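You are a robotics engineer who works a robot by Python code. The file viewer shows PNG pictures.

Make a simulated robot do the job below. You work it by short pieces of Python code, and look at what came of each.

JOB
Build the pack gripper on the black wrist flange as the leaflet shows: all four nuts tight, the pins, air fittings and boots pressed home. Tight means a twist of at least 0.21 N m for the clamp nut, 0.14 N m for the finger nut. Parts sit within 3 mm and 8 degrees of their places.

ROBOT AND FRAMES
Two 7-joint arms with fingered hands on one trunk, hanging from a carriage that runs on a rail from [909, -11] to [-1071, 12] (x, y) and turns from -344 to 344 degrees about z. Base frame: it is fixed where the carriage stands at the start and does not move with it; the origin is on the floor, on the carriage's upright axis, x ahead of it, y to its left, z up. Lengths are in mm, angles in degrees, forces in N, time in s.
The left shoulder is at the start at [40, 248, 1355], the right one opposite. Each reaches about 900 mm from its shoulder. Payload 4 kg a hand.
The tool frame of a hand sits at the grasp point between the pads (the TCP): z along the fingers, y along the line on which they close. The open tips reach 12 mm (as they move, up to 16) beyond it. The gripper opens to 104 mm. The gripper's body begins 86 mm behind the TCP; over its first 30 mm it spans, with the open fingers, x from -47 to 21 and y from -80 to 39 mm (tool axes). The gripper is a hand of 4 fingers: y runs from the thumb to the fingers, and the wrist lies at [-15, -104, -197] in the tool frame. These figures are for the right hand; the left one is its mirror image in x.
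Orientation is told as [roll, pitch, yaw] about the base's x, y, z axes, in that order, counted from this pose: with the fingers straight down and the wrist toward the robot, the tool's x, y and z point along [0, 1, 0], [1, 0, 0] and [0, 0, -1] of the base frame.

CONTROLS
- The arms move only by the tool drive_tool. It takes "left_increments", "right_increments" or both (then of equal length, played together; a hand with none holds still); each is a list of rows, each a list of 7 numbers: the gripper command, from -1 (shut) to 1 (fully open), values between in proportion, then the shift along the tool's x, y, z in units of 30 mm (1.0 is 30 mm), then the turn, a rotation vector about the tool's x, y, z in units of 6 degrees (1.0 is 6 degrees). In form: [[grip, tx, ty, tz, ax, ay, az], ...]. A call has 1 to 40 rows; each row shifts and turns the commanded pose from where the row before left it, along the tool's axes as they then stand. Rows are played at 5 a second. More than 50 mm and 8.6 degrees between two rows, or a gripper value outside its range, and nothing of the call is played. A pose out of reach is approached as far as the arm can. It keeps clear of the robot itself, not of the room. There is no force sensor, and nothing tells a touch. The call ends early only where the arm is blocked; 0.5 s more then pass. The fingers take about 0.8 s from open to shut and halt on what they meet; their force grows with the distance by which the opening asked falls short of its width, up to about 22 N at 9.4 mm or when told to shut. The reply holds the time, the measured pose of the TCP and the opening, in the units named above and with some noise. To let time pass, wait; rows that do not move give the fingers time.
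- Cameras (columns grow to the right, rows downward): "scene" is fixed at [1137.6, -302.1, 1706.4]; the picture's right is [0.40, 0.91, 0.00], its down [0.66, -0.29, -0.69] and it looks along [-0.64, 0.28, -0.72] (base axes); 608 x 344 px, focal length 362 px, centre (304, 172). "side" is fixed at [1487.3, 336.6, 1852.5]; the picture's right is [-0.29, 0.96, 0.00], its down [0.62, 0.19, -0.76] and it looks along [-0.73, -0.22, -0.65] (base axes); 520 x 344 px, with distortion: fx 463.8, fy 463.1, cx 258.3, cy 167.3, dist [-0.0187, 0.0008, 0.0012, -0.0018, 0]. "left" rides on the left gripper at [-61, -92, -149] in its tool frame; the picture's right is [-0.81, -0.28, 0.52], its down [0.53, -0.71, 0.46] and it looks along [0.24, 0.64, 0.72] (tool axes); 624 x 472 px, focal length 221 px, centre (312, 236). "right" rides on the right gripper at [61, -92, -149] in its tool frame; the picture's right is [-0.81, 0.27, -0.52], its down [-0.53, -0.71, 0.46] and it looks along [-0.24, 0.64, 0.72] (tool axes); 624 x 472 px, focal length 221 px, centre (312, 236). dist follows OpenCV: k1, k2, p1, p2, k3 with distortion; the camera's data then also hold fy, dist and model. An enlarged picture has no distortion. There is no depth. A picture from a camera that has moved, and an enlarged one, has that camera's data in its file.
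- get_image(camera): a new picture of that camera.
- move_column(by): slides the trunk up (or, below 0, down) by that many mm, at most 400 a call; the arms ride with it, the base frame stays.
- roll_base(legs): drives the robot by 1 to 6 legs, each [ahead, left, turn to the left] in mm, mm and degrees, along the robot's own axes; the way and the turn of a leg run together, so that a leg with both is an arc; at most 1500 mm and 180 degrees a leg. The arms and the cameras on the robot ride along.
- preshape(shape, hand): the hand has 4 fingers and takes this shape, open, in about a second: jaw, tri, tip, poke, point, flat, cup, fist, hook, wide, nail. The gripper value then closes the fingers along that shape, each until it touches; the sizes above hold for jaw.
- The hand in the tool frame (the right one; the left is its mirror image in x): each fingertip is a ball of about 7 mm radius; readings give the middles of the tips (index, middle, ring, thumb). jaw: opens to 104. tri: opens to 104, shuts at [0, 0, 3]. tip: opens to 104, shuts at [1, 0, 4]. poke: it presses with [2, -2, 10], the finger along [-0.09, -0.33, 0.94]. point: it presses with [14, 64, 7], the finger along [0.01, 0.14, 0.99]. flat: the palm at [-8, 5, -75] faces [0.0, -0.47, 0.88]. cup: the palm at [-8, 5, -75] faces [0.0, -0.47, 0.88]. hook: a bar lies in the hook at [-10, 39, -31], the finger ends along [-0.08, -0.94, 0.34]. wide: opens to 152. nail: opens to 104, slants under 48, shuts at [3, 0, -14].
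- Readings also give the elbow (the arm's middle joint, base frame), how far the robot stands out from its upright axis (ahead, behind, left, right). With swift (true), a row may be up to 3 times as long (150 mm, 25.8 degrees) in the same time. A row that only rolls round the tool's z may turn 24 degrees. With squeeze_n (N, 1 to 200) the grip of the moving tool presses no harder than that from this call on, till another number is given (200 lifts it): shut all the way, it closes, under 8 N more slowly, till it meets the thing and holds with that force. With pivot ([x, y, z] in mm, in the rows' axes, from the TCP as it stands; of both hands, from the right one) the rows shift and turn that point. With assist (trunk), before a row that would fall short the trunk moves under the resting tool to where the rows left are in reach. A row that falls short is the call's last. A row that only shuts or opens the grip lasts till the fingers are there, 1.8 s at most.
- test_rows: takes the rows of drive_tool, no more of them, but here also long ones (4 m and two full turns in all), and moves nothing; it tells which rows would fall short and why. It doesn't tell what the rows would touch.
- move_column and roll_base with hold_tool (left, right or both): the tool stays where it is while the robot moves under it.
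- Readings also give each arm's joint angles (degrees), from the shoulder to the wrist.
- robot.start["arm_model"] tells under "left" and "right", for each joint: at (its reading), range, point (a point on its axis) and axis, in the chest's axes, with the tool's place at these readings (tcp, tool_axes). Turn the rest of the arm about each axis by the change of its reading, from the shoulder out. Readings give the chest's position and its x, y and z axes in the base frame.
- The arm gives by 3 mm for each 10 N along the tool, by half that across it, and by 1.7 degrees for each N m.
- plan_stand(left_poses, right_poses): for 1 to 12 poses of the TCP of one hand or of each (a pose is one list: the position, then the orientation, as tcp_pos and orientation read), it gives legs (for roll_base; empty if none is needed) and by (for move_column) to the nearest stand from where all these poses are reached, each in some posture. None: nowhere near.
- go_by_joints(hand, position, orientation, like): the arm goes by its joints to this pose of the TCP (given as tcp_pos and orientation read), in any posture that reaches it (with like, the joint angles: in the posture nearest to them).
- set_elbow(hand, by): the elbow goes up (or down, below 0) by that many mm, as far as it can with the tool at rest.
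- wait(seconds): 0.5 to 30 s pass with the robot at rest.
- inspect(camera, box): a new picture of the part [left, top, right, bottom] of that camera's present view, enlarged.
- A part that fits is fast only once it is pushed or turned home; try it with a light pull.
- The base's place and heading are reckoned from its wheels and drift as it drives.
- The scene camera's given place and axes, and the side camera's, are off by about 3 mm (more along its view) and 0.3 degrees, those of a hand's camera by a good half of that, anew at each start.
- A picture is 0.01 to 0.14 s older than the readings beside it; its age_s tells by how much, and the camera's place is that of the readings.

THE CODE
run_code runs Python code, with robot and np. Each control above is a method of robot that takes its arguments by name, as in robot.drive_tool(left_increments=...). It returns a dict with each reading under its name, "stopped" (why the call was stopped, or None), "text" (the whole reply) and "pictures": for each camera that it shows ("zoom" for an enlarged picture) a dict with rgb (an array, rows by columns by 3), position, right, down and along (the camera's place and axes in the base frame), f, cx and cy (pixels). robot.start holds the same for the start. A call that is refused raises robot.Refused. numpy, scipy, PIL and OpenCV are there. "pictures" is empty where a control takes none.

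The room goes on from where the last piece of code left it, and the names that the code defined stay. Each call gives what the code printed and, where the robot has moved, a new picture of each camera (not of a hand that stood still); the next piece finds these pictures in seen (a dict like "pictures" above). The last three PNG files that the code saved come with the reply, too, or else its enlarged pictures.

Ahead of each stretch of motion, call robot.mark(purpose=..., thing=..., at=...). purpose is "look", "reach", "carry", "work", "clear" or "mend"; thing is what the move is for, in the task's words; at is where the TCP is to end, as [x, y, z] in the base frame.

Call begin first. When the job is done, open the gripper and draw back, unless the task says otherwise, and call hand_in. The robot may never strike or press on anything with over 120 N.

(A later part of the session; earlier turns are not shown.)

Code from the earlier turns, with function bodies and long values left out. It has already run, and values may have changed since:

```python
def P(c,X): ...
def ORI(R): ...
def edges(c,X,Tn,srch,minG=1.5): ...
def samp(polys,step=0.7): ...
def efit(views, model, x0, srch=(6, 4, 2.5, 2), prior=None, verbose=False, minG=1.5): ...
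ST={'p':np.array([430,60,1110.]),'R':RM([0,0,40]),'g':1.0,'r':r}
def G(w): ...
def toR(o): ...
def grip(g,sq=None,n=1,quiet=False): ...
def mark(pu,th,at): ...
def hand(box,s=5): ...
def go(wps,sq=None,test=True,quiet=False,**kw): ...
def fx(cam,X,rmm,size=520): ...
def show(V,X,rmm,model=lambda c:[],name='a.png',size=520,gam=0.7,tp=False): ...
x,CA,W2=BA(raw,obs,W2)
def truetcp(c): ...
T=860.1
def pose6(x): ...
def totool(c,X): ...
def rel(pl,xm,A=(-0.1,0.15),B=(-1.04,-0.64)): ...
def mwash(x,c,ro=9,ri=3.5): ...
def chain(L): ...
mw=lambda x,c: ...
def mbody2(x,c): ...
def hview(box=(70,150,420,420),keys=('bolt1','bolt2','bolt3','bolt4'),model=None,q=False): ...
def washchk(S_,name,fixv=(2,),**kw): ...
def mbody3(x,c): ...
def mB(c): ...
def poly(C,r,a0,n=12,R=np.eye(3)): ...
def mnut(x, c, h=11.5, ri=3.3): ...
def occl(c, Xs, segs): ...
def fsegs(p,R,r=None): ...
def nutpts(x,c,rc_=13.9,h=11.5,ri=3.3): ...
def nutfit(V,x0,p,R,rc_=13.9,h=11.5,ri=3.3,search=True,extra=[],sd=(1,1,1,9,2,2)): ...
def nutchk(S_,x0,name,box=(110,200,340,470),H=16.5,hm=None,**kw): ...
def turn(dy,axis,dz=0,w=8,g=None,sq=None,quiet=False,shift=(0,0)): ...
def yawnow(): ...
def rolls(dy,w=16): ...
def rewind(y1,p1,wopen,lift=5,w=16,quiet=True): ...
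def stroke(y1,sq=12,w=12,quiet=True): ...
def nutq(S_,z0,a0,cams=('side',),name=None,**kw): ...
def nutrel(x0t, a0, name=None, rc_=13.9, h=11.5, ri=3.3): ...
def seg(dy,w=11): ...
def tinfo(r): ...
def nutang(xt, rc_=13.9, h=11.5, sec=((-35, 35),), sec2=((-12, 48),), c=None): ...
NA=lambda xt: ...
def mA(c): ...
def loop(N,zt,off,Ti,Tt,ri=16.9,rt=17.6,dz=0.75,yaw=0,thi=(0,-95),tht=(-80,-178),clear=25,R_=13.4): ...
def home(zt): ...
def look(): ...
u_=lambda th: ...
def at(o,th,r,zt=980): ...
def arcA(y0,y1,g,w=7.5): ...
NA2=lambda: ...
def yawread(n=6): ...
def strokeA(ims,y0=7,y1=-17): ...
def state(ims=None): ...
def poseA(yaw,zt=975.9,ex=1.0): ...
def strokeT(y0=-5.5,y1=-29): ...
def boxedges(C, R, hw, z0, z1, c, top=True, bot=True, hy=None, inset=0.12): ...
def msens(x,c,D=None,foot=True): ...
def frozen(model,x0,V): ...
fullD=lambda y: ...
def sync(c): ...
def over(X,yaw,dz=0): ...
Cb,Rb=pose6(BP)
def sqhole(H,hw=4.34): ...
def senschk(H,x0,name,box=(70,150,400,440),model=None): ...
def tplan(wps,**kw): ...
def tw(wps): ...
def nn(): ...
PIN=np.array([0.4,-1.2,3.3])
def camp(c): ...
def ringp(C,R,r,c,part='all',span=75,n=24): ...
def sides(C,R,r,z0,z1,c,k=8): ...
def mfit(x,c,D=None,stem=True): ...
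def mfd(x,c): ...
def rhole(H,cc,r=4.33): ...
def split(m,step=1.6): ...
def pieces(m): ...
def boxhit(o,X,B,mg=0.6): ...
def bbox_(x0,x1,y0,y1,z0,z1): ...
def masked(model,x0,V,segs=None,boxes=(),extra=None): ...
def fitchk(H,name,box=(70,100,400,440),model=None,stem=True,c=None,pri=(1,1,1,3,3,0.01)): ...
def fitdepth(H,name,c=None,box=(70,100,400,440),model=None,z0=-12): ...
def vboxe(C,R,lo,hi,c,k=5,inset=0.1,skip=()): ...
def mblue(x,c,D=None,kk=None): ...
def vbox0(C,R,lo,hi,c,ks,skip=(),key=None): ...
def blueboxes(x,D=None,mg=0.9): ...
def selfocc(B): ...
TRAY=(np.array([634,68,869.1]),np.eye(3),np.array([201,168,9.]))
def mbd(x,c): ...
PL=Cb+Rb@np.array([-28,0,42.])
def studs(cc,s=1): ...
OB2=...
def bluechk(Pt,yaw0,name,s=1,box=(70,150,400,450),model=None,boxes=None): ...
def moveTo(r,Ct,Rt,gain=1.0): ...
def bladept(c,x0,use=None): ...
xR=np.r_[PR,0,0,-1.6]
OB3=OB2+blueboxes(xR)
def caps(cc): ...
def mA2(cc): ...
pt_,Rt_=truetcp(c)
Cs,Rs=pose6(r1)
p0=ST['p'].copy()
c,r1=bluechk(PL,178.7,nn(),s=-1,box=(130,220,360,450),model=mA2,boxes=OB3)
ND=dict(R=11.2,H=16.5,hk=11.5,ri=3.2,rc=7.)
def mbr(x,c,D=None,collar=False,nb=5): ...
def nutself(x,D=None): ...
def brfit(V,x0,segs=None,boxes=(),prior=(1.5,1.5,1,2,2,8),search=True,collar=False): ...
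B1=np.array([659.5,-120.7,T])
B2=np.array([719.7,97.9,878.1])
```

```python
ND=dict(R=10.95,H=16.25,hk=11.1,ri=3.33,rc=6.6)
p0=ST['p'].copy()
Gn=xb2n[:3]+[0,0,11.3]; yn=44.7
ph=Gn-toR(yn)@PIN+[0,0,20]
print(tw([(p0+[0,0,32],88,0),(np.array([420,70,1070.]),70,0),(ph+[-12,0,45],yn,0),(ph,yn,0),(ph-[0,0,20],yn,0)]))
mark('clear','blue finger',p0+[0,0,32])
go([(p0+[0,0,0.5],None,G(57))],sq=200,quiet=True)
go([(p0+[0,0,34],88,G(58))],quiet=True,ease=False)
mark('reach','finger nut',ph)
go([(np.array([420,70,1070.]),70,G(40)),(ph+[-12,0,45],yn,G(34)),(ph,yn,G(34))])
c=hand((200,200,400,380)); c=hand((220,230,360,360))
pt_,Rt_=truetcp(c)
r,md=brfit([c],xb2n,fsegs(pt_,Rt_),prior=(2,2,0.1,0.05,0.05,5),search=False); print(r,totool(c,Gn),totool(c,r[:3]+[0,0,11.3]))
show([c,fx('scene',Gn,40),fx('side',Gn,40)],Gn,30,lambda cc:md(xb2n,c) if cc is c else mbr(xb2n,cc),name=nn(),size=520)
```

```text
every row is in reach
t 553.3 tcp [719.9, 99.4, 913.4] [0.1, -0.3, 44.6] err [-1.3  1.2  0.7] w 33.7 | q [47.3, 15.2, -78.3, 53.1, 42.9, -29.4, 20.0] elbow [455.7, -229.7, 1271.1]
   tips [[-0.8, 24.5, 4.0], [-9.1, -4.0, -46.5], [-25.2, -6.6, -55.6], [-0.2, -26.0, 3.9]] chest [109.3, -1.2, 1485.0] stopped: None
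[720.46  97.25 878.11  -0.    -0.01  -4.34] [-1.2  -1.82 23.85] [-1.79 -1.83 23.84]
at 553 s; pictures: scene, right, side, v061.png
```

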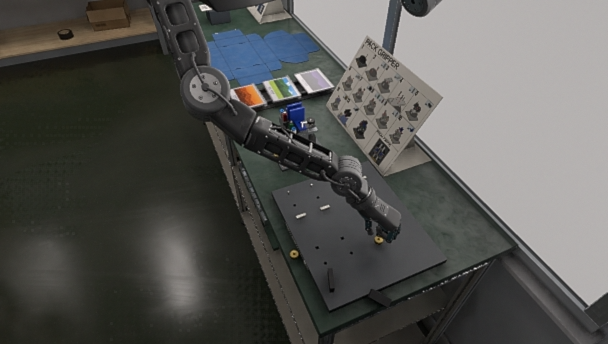

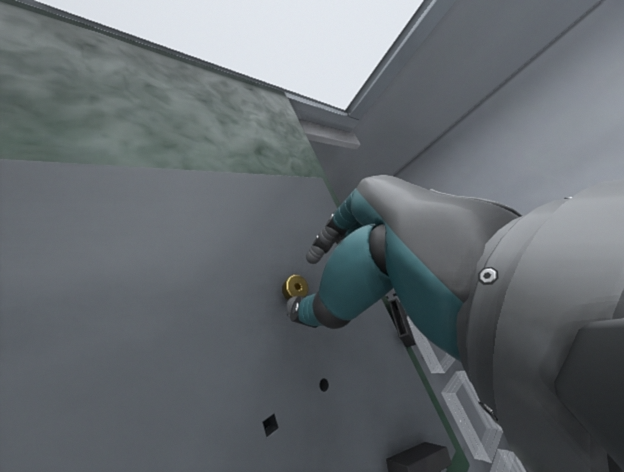

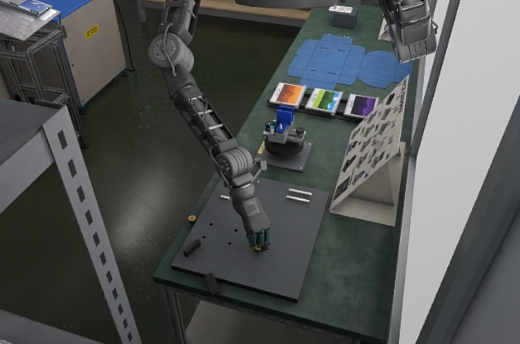

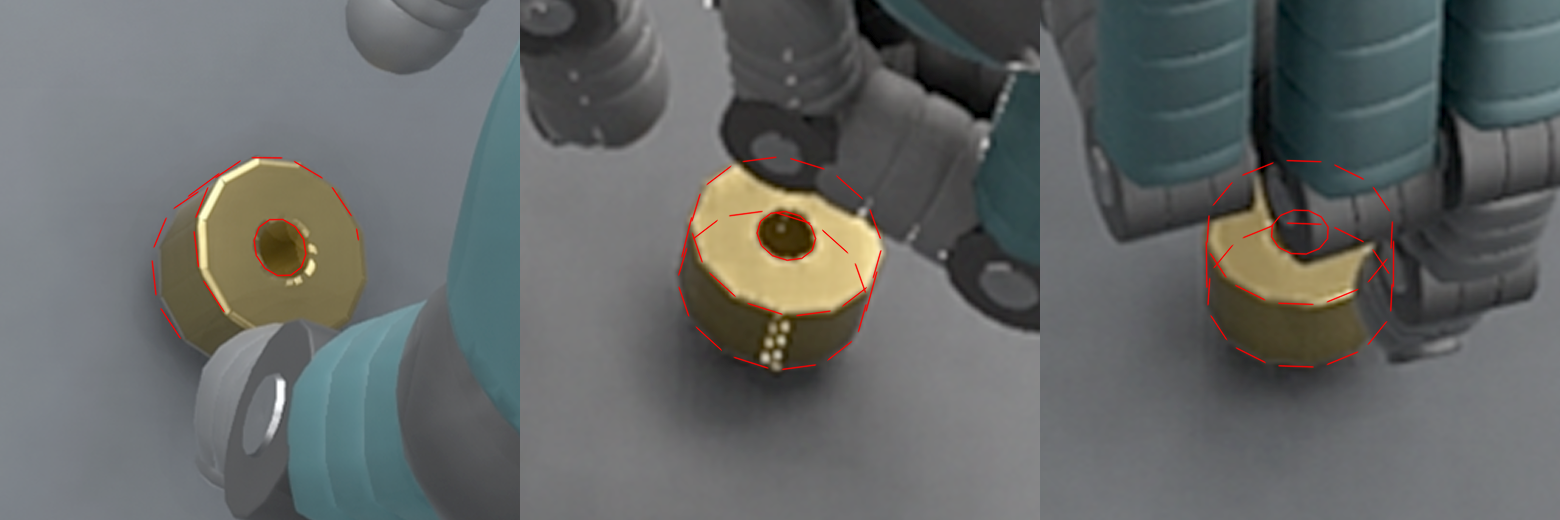

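```python
PN=np.array([0.2,-0.9,3.4])
d=np.array([-1.7,-1.8,23.85])-PN
p1=ST['p']+ST['R']@(d*[0.85,0.85,1])
go([(p1+[0,0,11],yn,G(33)),(p1+[0,0,0.3],yn,G(31))],sq=8)
c=hand((220,230,360,360)); c=hand((220,230,360,360))
pt_,Rt_=truetcp(c)
r,md=brfit([c],xb2n,fsegs(pt_,Rt_),prior=(2,2,0.1,0.05,0.05,5),search=False); print(r,totool(c,Gn),totool(c,r[:3]+[0,0,11.3]))
show([c],Gn,30,lambda cc:md(r,c),name=nn(),size=520)
```

```text
t 554.0 tcp [720.5, 97.3, 893.7] [0.1, -0.3, 44.6] err [-1.3  0.7  1.2] w 29.0 | q [47.3, 13.0, -80.2, 47.8, 45.7, -25.9, 17.9] elbow [451.4, -215.0, 1268.2]
   tips [[0.4, 18.3, 3.2], [-8.8, -5.1, -47.6], [-25.2, -6.6, -55.6], [0.1, -19.4, 0.9]] chest [109.3, -1.3, 1484.7] stopped: None
[719.02  97.6  878.1   -0.    -0.    -3.63] [ 0.33 -0.32  4.17] [ 1.   -1.11  4.16]
at 554 s; pictures: scene, right, side, v062.png
```

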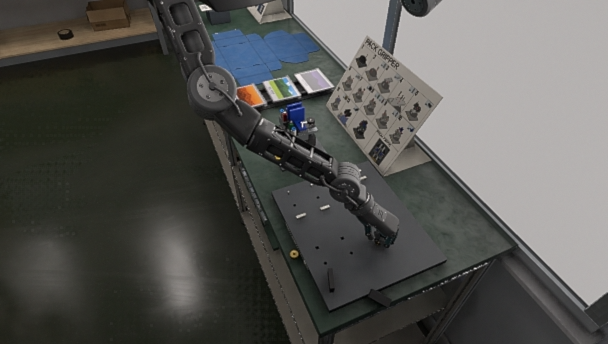

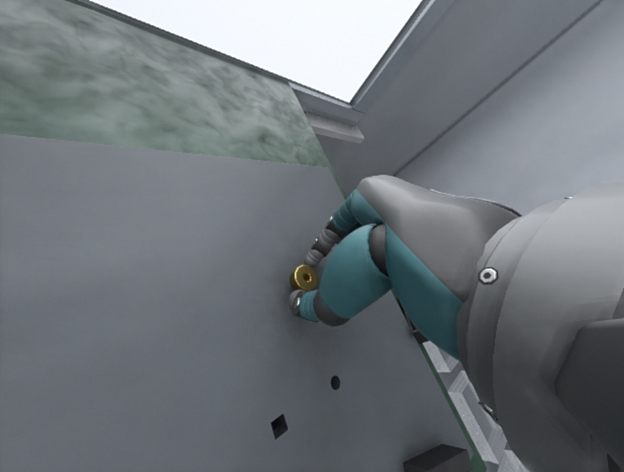

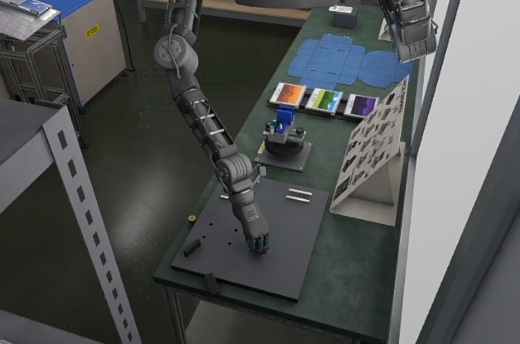

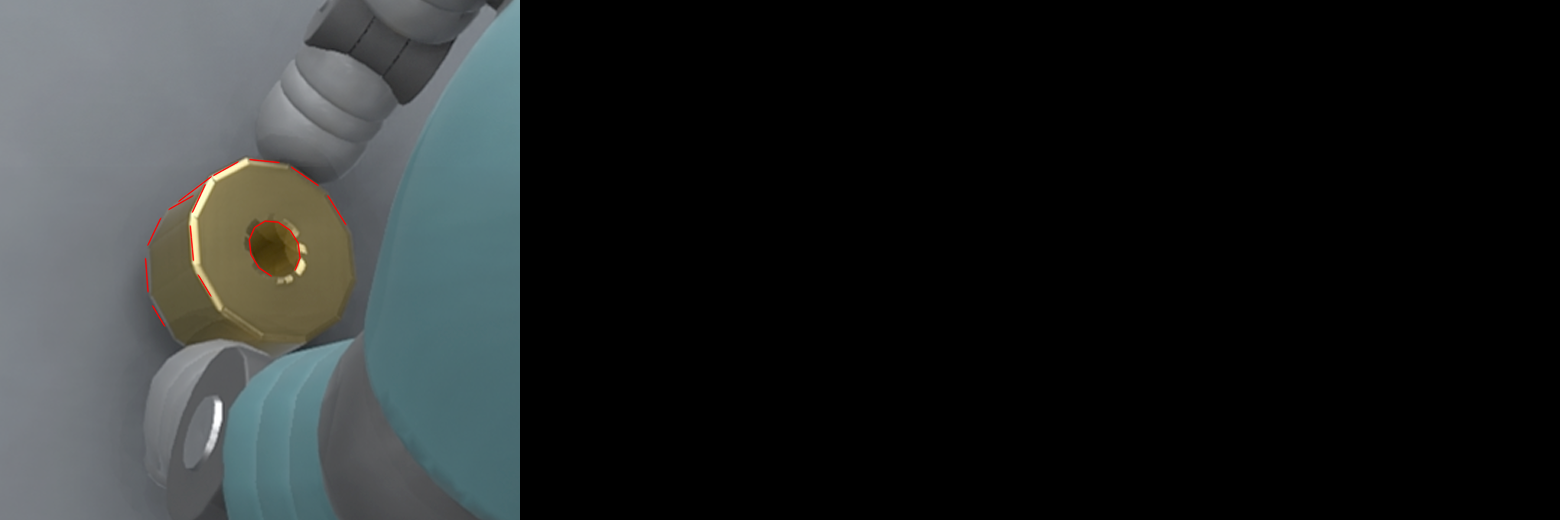

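```python
go([(ST['p']+ST['R']@np.array([0.4,0,0.6]),yn-1.5,G(29))],quiet=True)
grip(-1,8,n=3)
c=hand((220,230,360,360))
pt_,Rt_=truetcp(c)
r,md=brfit([c],np.r_[r[:3],0,0,r[5]],fsegs(pt_,Rt_),prior=(2,2,0.2,2,2,5),search=False); print(r,totool(c,r[:3]))
fn=totool(c,r[:3]); nyaw=r[5]-ORI(Rt_)[2]
SL=Cb+Rb@np.array([-50,0,49.]); SR=Cb+Rb@np.array([50,0,49.])
yl=115
pt=SL+[0,0,16+5]-toR(yl)@fn
p0=ST['p'].copy()
mark('carry','finger nut',pt)
go([(p0+[0,0,40],44,-1),(np.array([560,90,1040.]),65,-1),(np.array([340,62,1075.]),105,-1),(pt+[6,0,36],yl,-1),(pt,yl,-1)],blend=20)
def mstud(S,cc): return sides(S,Rb,2.95,1,14,cc,6)+ringp(S+[0,0,16],Rb,2.2,cc,n=10)
xL=np.r_[PL,0,0,178.9]
OB4=OB2+blueboxes(xR)+blueboxes(xL)
def mA3(cc):
    f=masked(lambda x,q:list(mA(q))+caps(q)+mblue(xL,q)+mblue(xR,q),None,[cc],fsegs(*truetcp(cc)),OB4,extra=selfocc(blueboxes(xL)+blueboxes(xR)))
    return f(None,cc)
c=hand((130,150,420,460))
show([c,fx('scene',SL+[0,0,20],45),fx('side',SL+[0,0,20],45)],SL+[0,0,20],45,lambda cc:mstud(SL,cc),name=nn(),size=600)
```

```text
t 556.1 tcp [721.0, 97.4, 892.5] [-0.1, -0.3, 43.1] err [-0.5  0.6  0.6] w 17.1 | q [46.8, 12.8, -79.5, 47.9, 42.7, -26.4, 21.1] elbow [452.9, -215.3, 1266.4]
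   tips [[1.1, 13.8, 3.7], [-8.1, -3.4, -54.1], [-25.6, -6.9, -63.0], [-0.1, -15.9, 3.0]] chest [109.3, -1.2, 1484.7] stopped: None
[720.82  97.94 878.1   -1.87  -1.77   0.16] [-0.28 -0.1  15.21]
t 560.2 tcp [219.7, 53.5, 1033.0] [-0.4, 0.0, 114.6] err [-3.9  1.6 -2. ] w 16.4 | q [41.1, 36.9, -105.6, 133.0, 28.2, -50.9, 3.6] elbow [423.6, -355.5, 1268.5]
   tips [[1.1, 13.8, 3.7], [-7.9, -1.9, -58.2], [-26.1, -4.2, -65.3], [-0.1, -15.9, 3.0]] chest [109.3, -1.2, 1484.3] stopped: None
at 560 s; pictures: scene, right, side, v063.png
```

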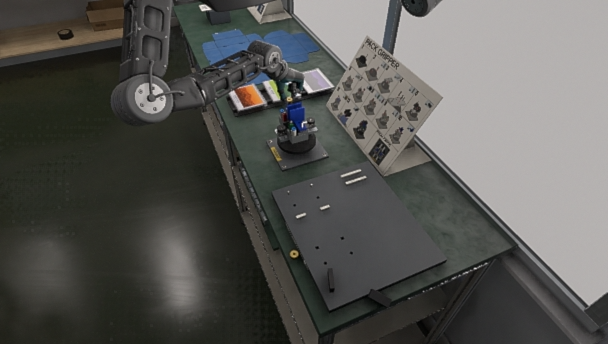

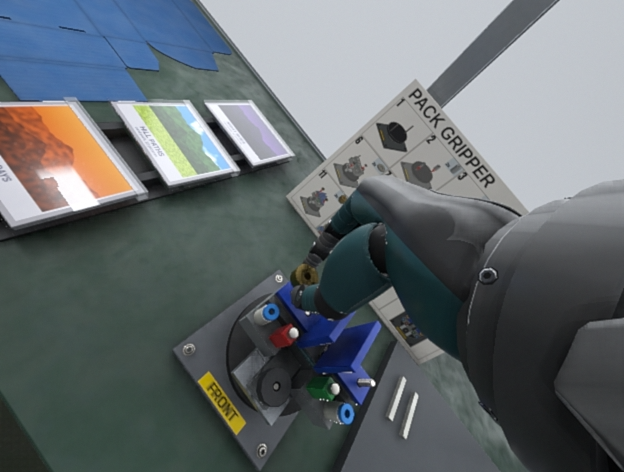

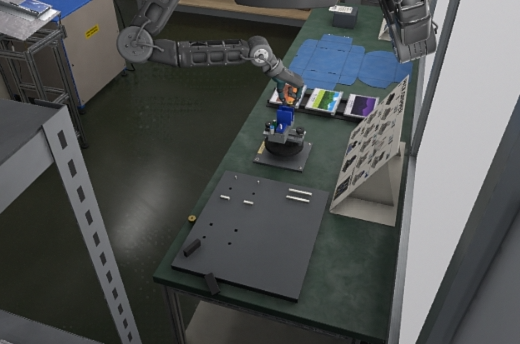

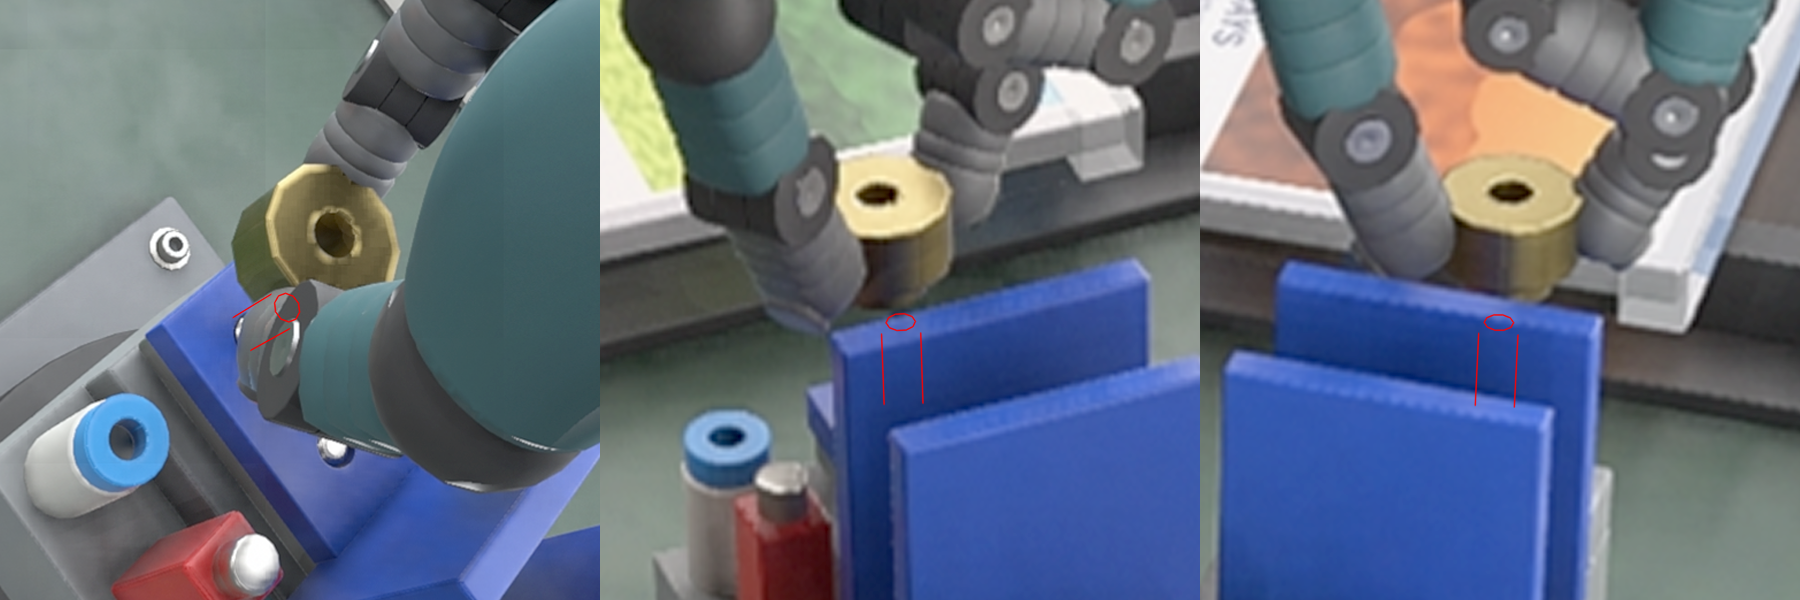

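```python
def brchk(S,name,box=(150,220,400,465),model=None,pri=(1.5,1.5,1.5,3,3,6),x0=None,segs=True,search=False,use=(0,1,2)):
    c=hview(box,model=model or mA3)
    X=S+[0,0,22]
    V=[c,fx('scene',X,40),fx('side',X,40)]
    pt_,Rt_=truetcp(c)
    if x0 is None: x0=np.r_[pt_+Rt_@fn,0,0,nyaw+ORI(Rt_)[2]]
    sg=fsegs(pt_,Rt_) if segs else None
    r,md=brfit([V[i] for i in use],x0,sg,OB4,prior=pri,search=search)
    print('nut',r,'off',r[:3]-S,'tool',totool(c,r[:3]))
    try:
        r2,_=brfit(V[1:],r,sg,OB4,prior=pri,search=False); print('  fixed only',r2[:3]-S,r2[3:])
    except Exception as e: pass
    md=masked(mbr,r,V,sg,OB4,extra=nutself(r))
    show(V,X,32,lambda cc:md(r,cc)+mstud(S,cc),name=name,size=560)
    return c,r
c,r=brchk(SL,nn())
```

```text
Traceback (most recent call last):
  File "code254", line 17, in mA3
    f=masked(lambda x,q:list(mA(q))+caps(q)+mblue(xL,q)+mblue(xR,q),None,[cc],fsegs(*truetcp(cc)),OB4,extra=selfocc(blueboxes(xL)+blueboxes(xR)))
  File "code210", line 29, in masked
    S_=pieces(model(x0,v)); mid=np.array([s.mean(0) for s in S_])
  File "code210", line 10, in pieces
    for a,b,k in split(m):
                 ~~~~~^^^
  File "code210", line 3, in split
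    for pl,k in m:
        ^^^^
ValueError: too many values to unpack (expected 2)
at 560 s; pictures: 4215_zoom.png, 4216_zoom.png, 4217_zoom.png
```

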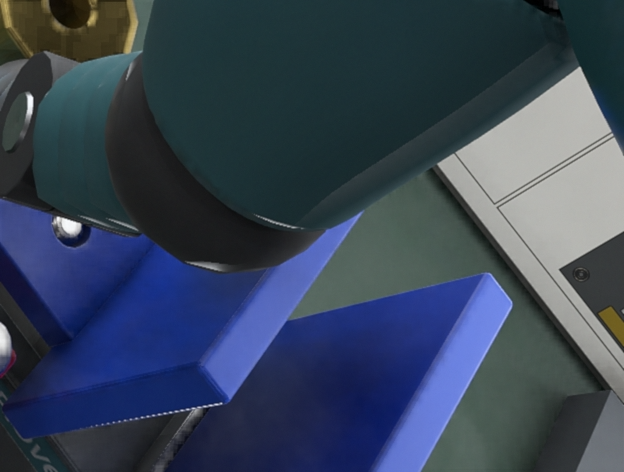

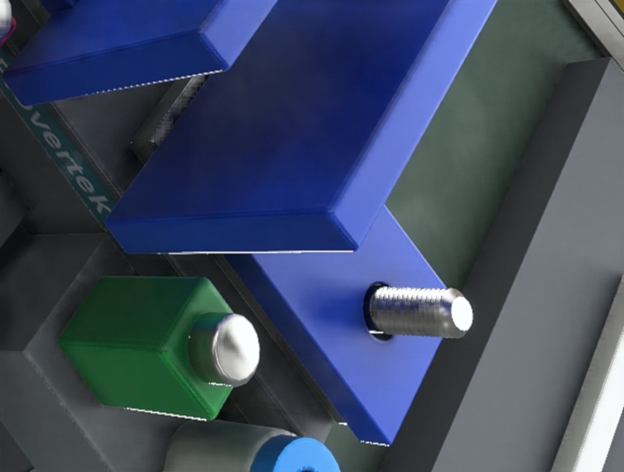

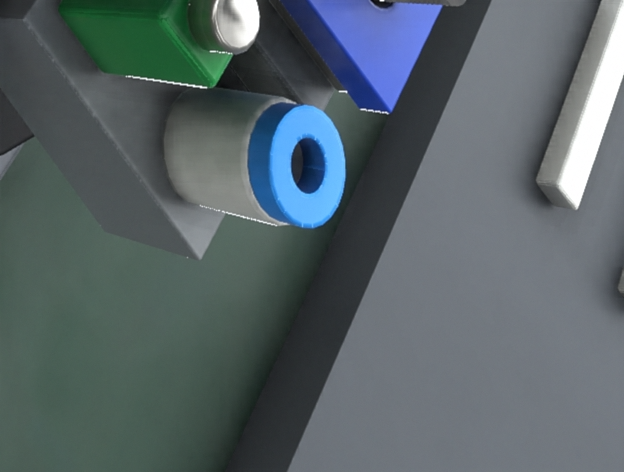

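```python
def split(m,step=1.6):
    out=[]
    for it in m:
        if isinstance(it,tuple): pl,k=it
        else: pl,k=it,1
        pl=np.asarray(pl)
        for a,b in zip(pl[:-1],pl[1:]): out.append((a,b,max(1,int(k))))
    return out
c,r=brchk(SL,nn())
```

```text
hview [-0.85 -1.09 -1.86 -0.05  0.02  0.05] ['bolt1', 'bolt3', 'bolt4'] 0.4
nut [ 218.61   51.32 1017.79    0.     -0.42   71.65] off [-5.25 -0.63 19.05] tool [ 0.22 -0.82 13.52]
  fixed only [-6.06 -0.46 18.65] [-0.31 -0.06 70.95]
at 560 s; pictures: v065.png
```

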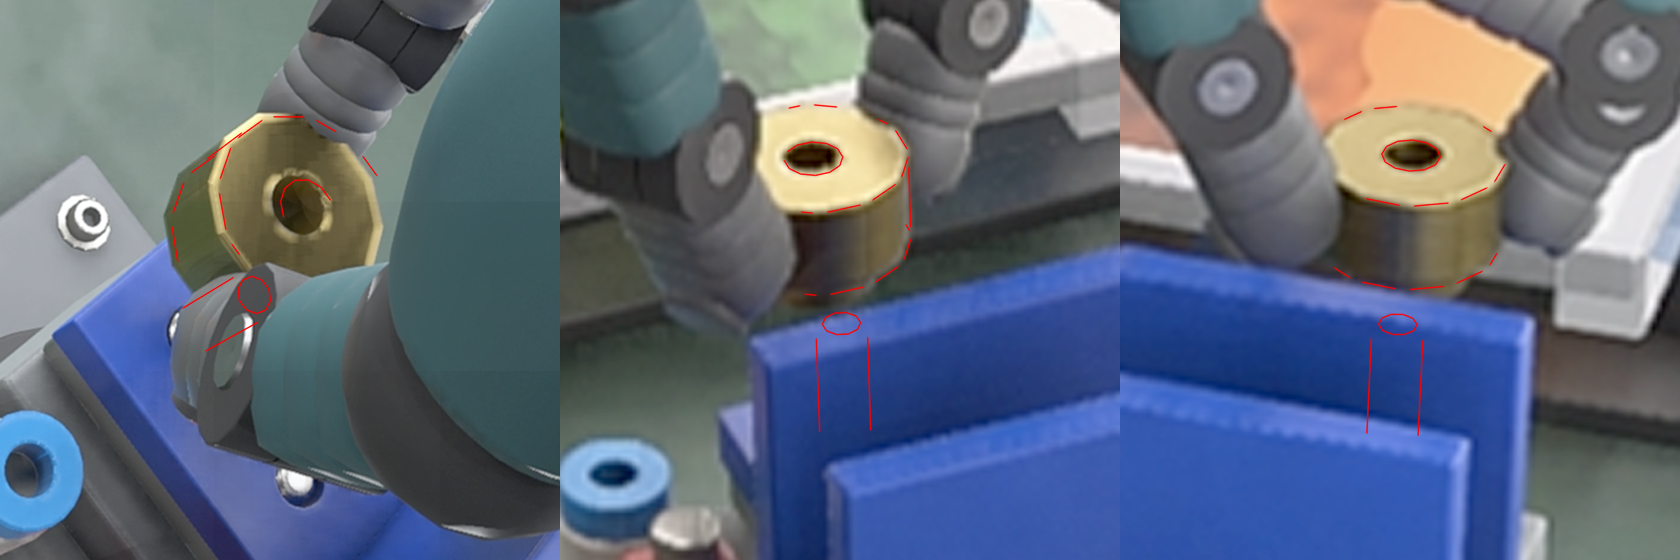

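```python
fn=totool(c,r[:3]+[-0.5,0,-0.4]); nyaw=r[5]-ORI(truetcp(c)[1])[2]
p1=ST['p']+[4.8,0.4,-0.6]
go([(p1,None,-1)],v=5)
c,r=brchk(SL,nn())
show([c],Cb+[0,-10,50],75,mA3,name=nn(),size=900)
```

```text
t 560.9 tcp [225.0, 52.7, 1032.2] [-0.4, 0.0, 114.6] err [-3.4  0.4 -2.2] w 16.4 | q [41.8, 37.2, -105.4, 132.7, 29.4, -50.3, 2.9] elbow [424.9, -357.3, 1273.7]
   tips [[1.1, 13.8, 3.7], [-7.9, -1.9, -58.2], [-26.1, -4.2, -65.3], [-0.1, -15.9, 3.0]] chest [109.3, -1.3, 1484.3] stopped: None
hview [ 0.11  0.28 -1.53 -0.03  0.    0.02] ['bolt1', 'bolt3', 'bolt4'] 0.36
nut [ 224.25   52.34 1017.04    1.72   -1.02   72.67] off [ 0.39  0.4  18.3 ] tool [ 0.72 -0.17 14.15]
  fixed only [ 0.18  0.3  18.61] [ 0.26  0.11 72.17]
at 561 s; pictures: scene, right, side, v066.png
```

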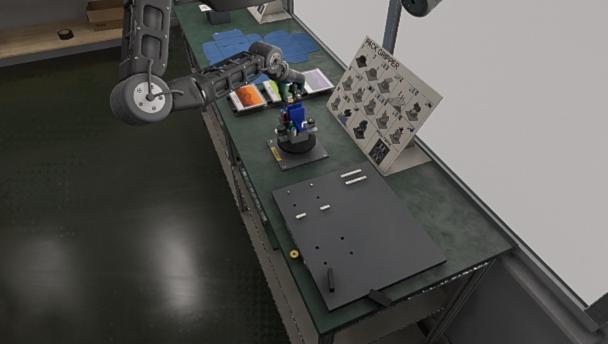

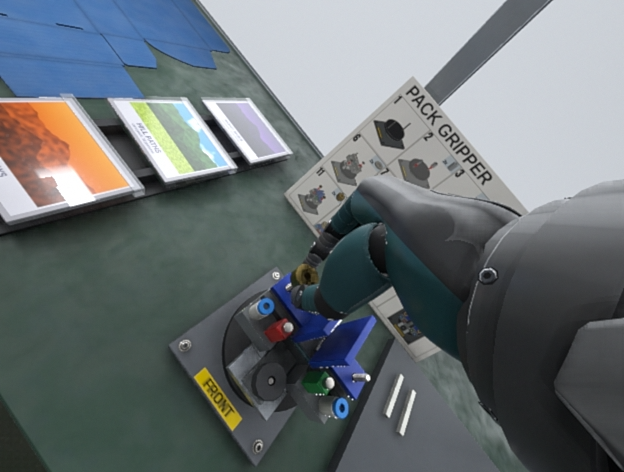

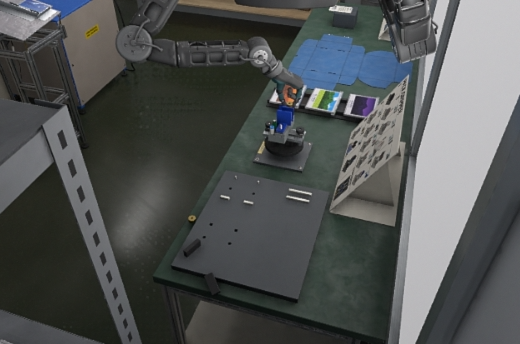

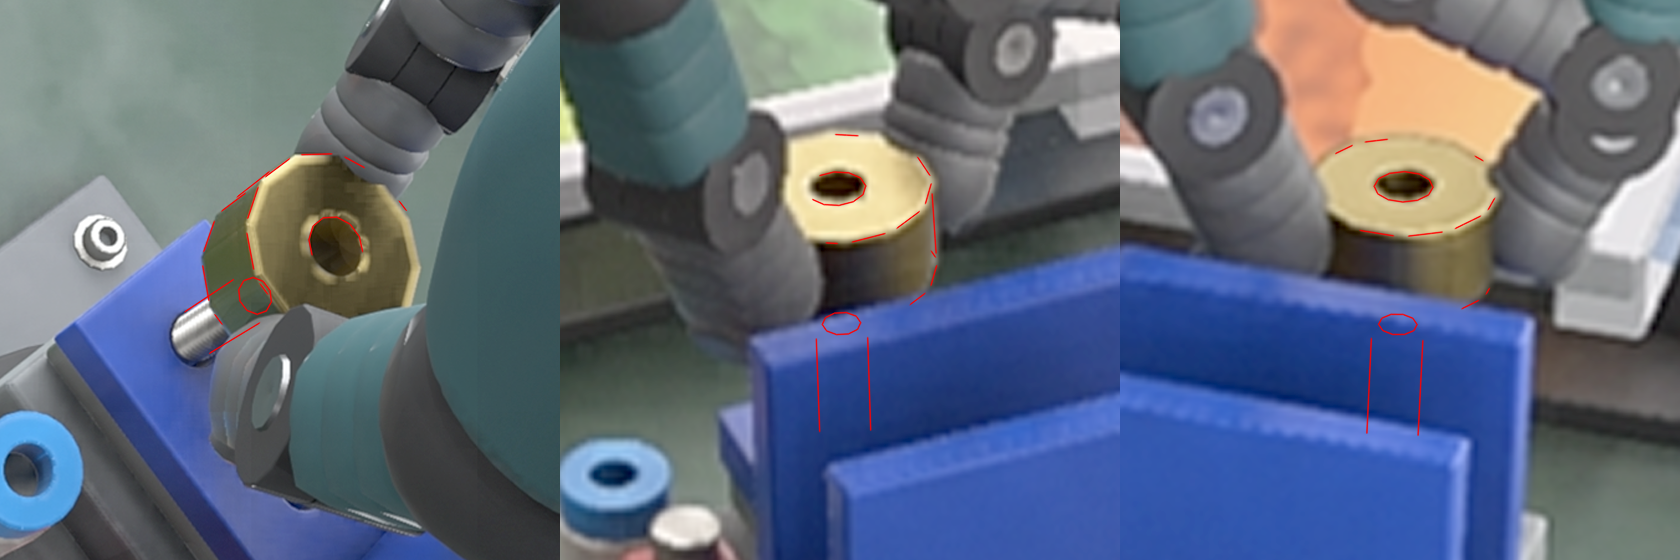

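```python
fn=totool(c,r[:3]); nyaw=r[5]-ORI(truetcp(c)[1])[2]
p0=ST['p'].copy()
go([(p0+[-0.2,-0.3,-1.5],None,-1),(p0+[-0.2,-0.3,-7.5],None,-1)],v=2,blend=0.5)
c,r=brchk(SL,nn())
```

```text
t 562.1 tcp [226.5, 53.4, 1025.9] [-0.4, 0.0, 114.6] err [-1.7  1.4 -1. ] w 15.8 | q [41.5, 37.1, -105.6, 131.7, 29.3, -49.5, 2.5] elbow [425.2, -352.9, 1270.9]
   tips [[1.6, 10.6, 2.4], [-7.9, -1.9, -58.2], [-26.1, -4.2, -65.3], [-0.3, -13.2, 2.0]] chest [109.3, -1.2, 1484.3] stopped: None
hview [-0.7  -0.89 -0.64 -0.05 -0.01  0.  ] ['bolt1', 'bolt3', 'bolt4'] 0.38
nut [ 224.84   52.07 1010.8     0.28    0.14   77.37] off [ 0.98  0.12 12.06] tool [ 1.36 -0.44 14.39]
  fixed only [ 0.64 -0.91 12.59] [-3.43  1.99 77.61]
at 562 s; pictures: scene, right, side, v068.png
```

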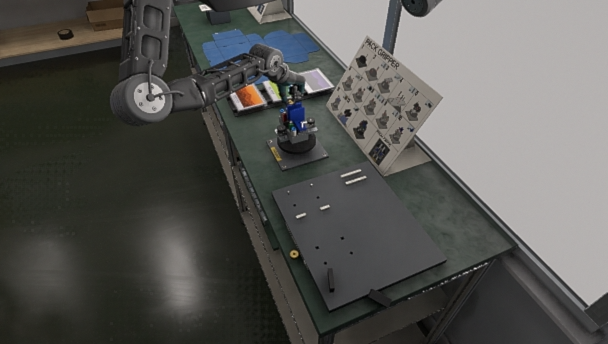

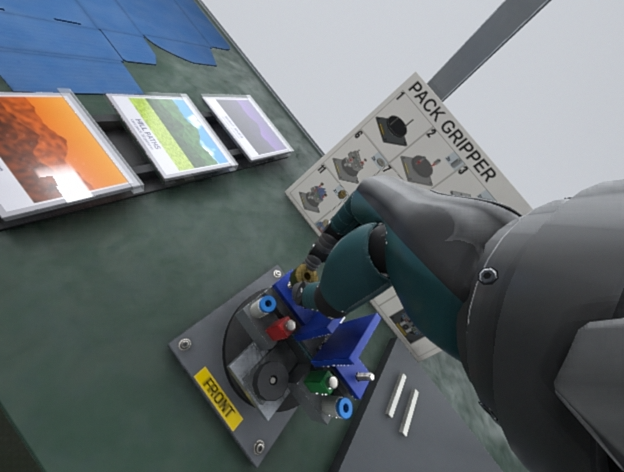

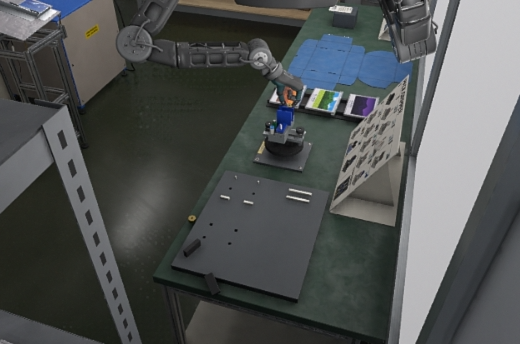

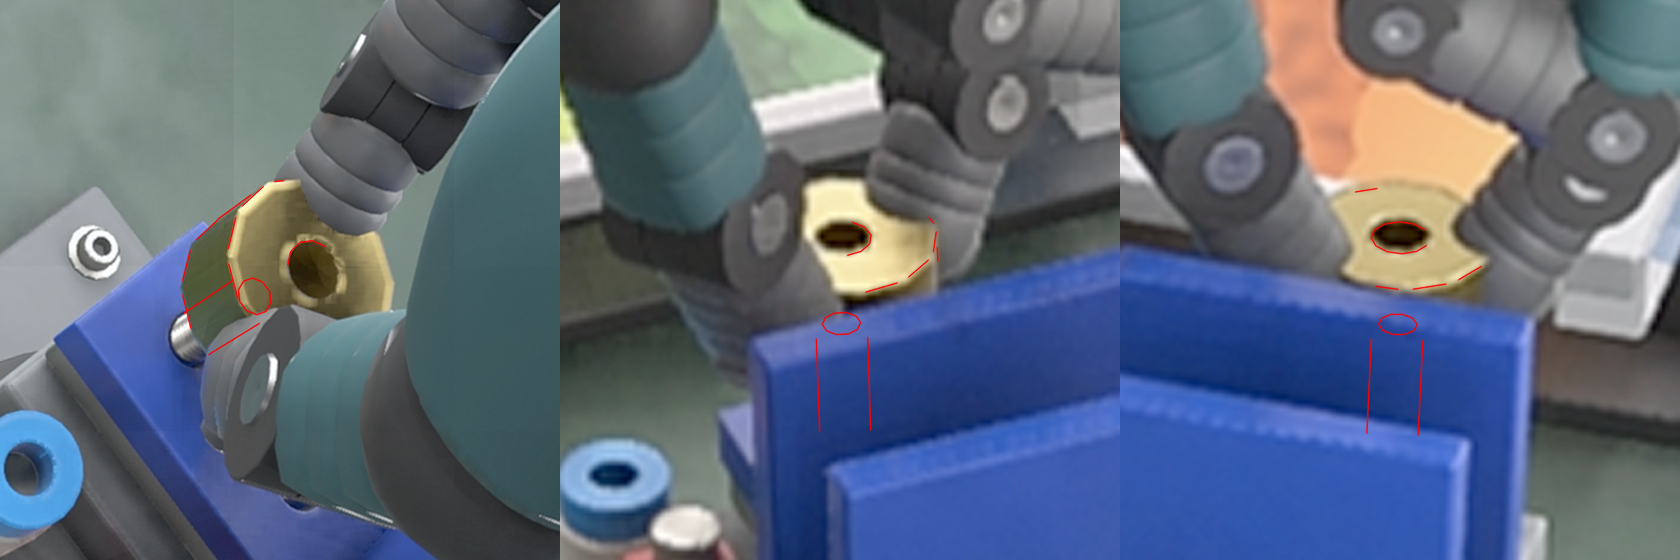

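```python
fn=totool(c,r[:3]); nyaw=r[5]-ORI(truetcp(c)[1])[2]
p0=ST['p'].copy()
go([(p0+[-0.7,-0.1,-2],None,-1),(p0+[-0.7,-0.1,-8.6],None,-1)],v=2,blend=0.5)
c,r=brchk(SL,nn(),pri=(0.5,0.5,2,1,1,6),use=(0,))
```

```text
t 563.8 tcp [224.4, 54.1, 1017.3] [-0.4, -0.1, 114.6] err [-3.1  2.2 -1. ] w 13.5 | q [40.7, 36.8, -105.9, 130.4, 28.5, -48.6, 2.3] elbow [422.4, -351.7, 1266.4]
   tips [[1.6, 10.6, 2.4], [-7.9, -1.9, -58.2], [-26.1, -4.2, -65.3], [1.0, -13.8, 2.6]] chest [109.5, -1.3, 1484.3] stopped: None
hview [-0.09 -0.04 -0.64 -0.06 -0.02  0.03] ['bolt1', 'bolt3', 'bolt4'] 0.37
nut [ 224.32   52.57 1001.68    1.33   -0.75   75.36] off [0.46 0.62 2.94] tool [ 0.5  -0.73 14.93]
  fixed only [0.28 0.11 3.85] [ 1.42 -0.95 74.97]
at 564 s; pictures: scene, right, side, v069.png
```

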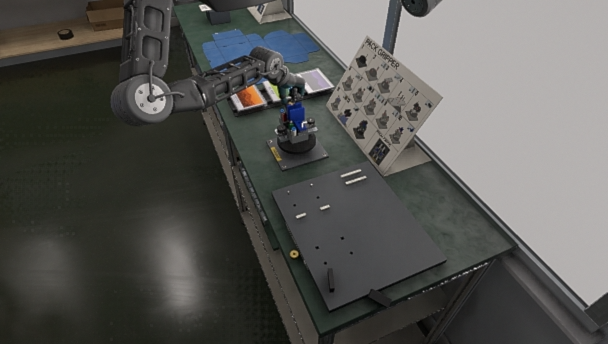

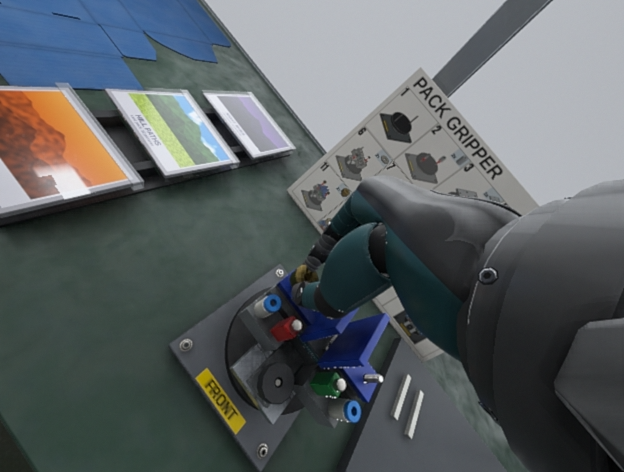

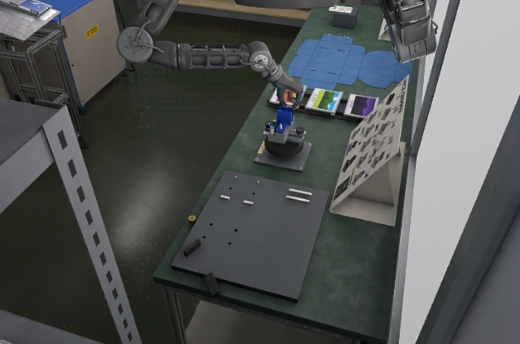

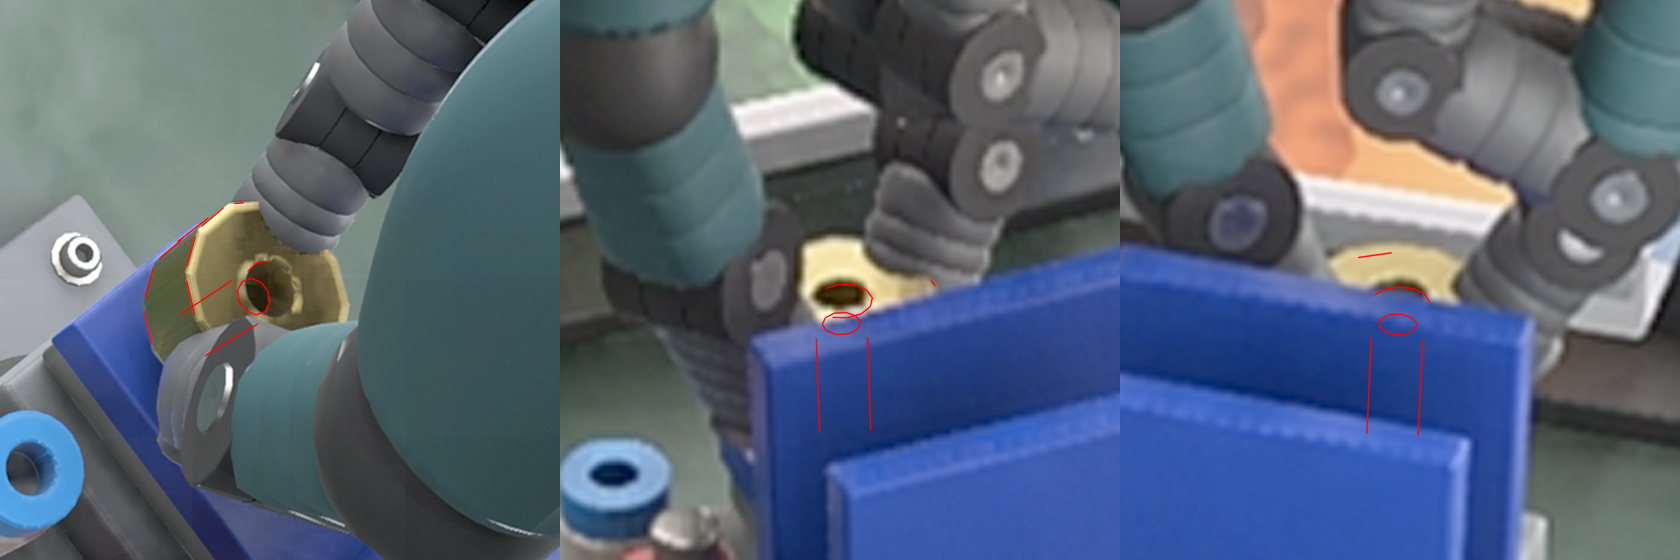

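```python
p0=ST['p'].copy()
mark('work','finger nut',p0+[0,0,-1.8])
go([(p0+[0,0,-1.2],112,-1),(p0+[0,0,-1.8],92,-1)],v=2,w=6,blend=0.3)
nyaw=r[5]-114.6
c,r=brchk(SL,nn(),pri=(0.3,0.3,2,1,1,6),use=(0,),x0=np.r_[SL+[0,0,3.3],0,0,nyaw+91.6],box=(130,220,380,465))
```

```text
t 565.4 tcp [224.5, 53.6, 1016.8] [-0.3, -0.2, 91.7] err [-3.   1.7  0.3] w 13.7 | q [25.1, 39.4, -98.5, 133.2, 5.1, -56.5, 23.9] elbow [362.8, -382.4, 1238.0]
   tips [[1.6, 10.6, 2.4], [-7.9, -1.9, -58.2], [-26.1, -4.2, -65.3], [-1.0, -13.7, 1.9]] chest [109.3, -1.2, 1484.3] stopped: None
hview [-0.65 -0.59 -0.47 -0.01 -0.05  0.03] ['bolt1', 'bolt3', 'bolt4'] 0.42
nut [ 223.93   51.93 1002.3     0.4    -1.01   59.33] off [ 0.07 -0.01  3.56] tool [ 0.3  -1.06 14.37]
  fixed only [0.09 0.   3.77] [ 0.36 -1.01 59.2 ]
at 565 s; pictures: scene, right, side, v070.png
```

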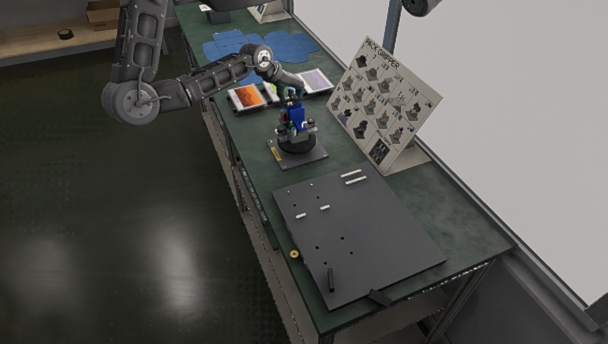

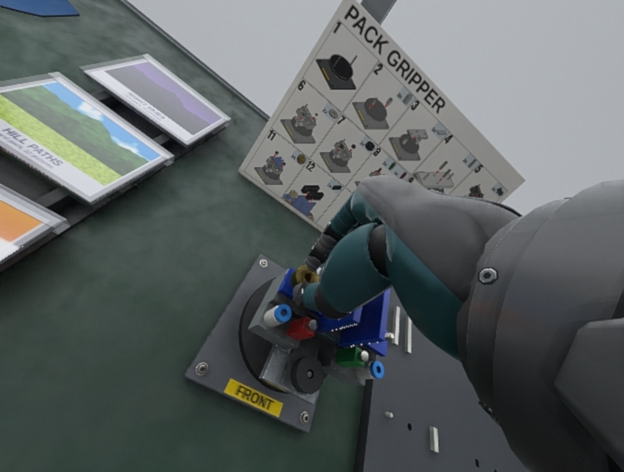

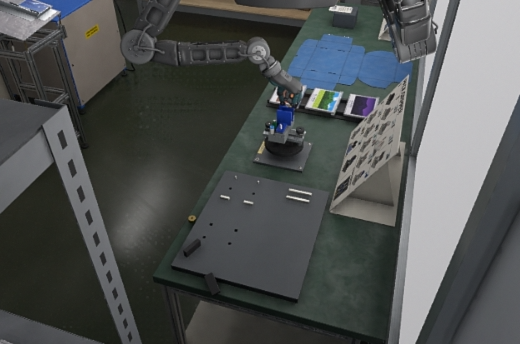

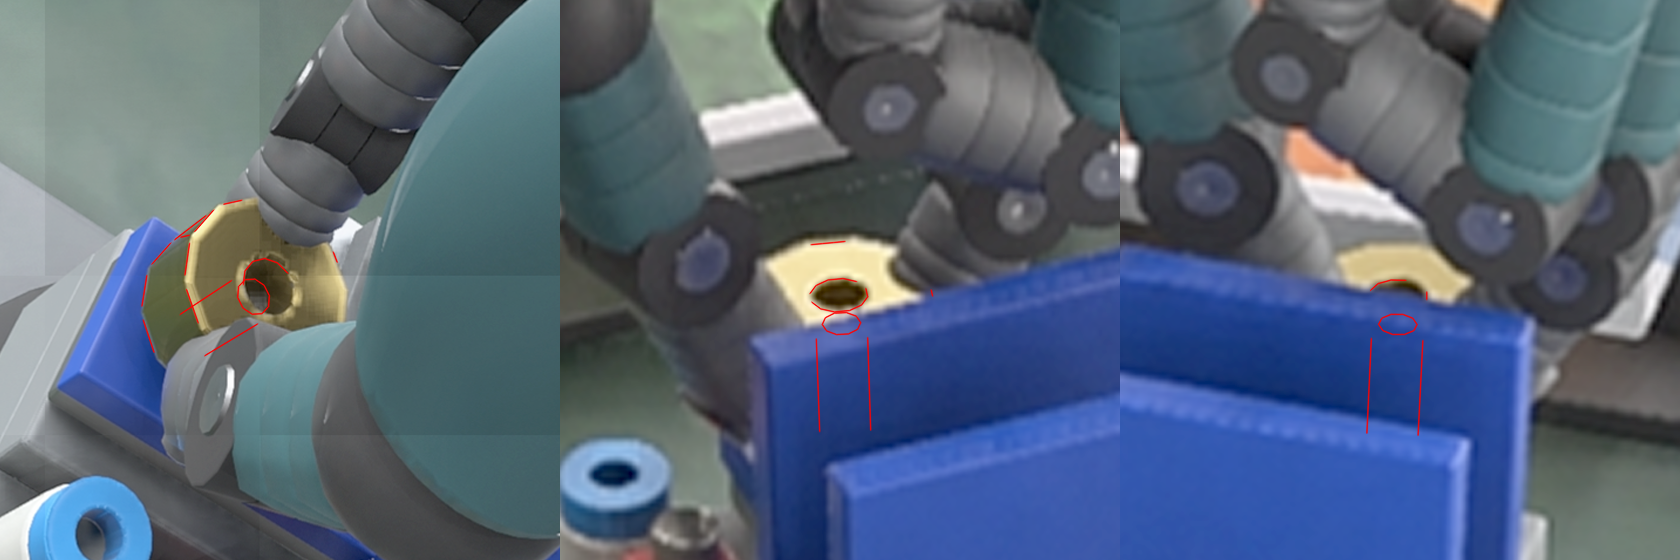

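```python
p0=ST['p'].copy()
Gn=xb1n[:3]+[0,0,11.3]; yn=-2.2
ph=Gn-toR(yn)@PN+[0,0,22]
mark('clear','finger nut',p0+[0,0,55])
go([(p0+[0,0,3],92,G(28))],sq=200,quiet=True,v=3)
go([(p0+[0,0,58],92,G(32))],quiet=True,ease=False)
mark('reach','finger nut',ph)
go([(np.array([380,30,1072.]),62,G(34)),(np.array([560,-80,1000.]),15,G(34)),(ph+[-6,0,35],yn,G(34)),(ph,yn,G(34))])
c=hand((200,200,400,380)); c=hand((220,230,360,360))
pt_,Rt_=truetcp(c)
r,md=brfit([c],xb1n,fsegs(pt_,Rt_),[TRAY],prior=(2,2,0.1,0.05,0.05,5),search=False); print(r,totool(c,Gn),totool(c,r[:3]+[0,0,11.3]))
show([c,fx('scene',Gn,40),fx('side',Gn,40)],Gn,30,lambda cc:md(xb1n,c) if cc is c else mbr(xb1n,cc),name=nn(),size=520)
CA['boot1']=hand((250,120,400,260))
```

```text
t 570.8 tcp [657.8, -120.8, 896.8] [0.1, -0.3, -2.2] err [-2.7  0.2  0. ] w 33.8 | q [23.4, 41.4, -62.9, 88.5, 2.6, -54.9, 81.0] elbow [369.7, -391.4, 1245.3]
   tips [[0.0, 23.9, 3.8], [-9.4, -4.3, -47.5], [-25.3, -6.9, -55.6], [0.5, -25.8, 2.8]] chest [111.4, -0.1, 1483.1] stopped: None
[ 658.65 -120.9   860.12   -0.     -0.01   13.36] [ 0.17  1.29 25.83] [-0.04  0.37 25.81]
at 571 s; pictures: scene, right, side, v071.png
```

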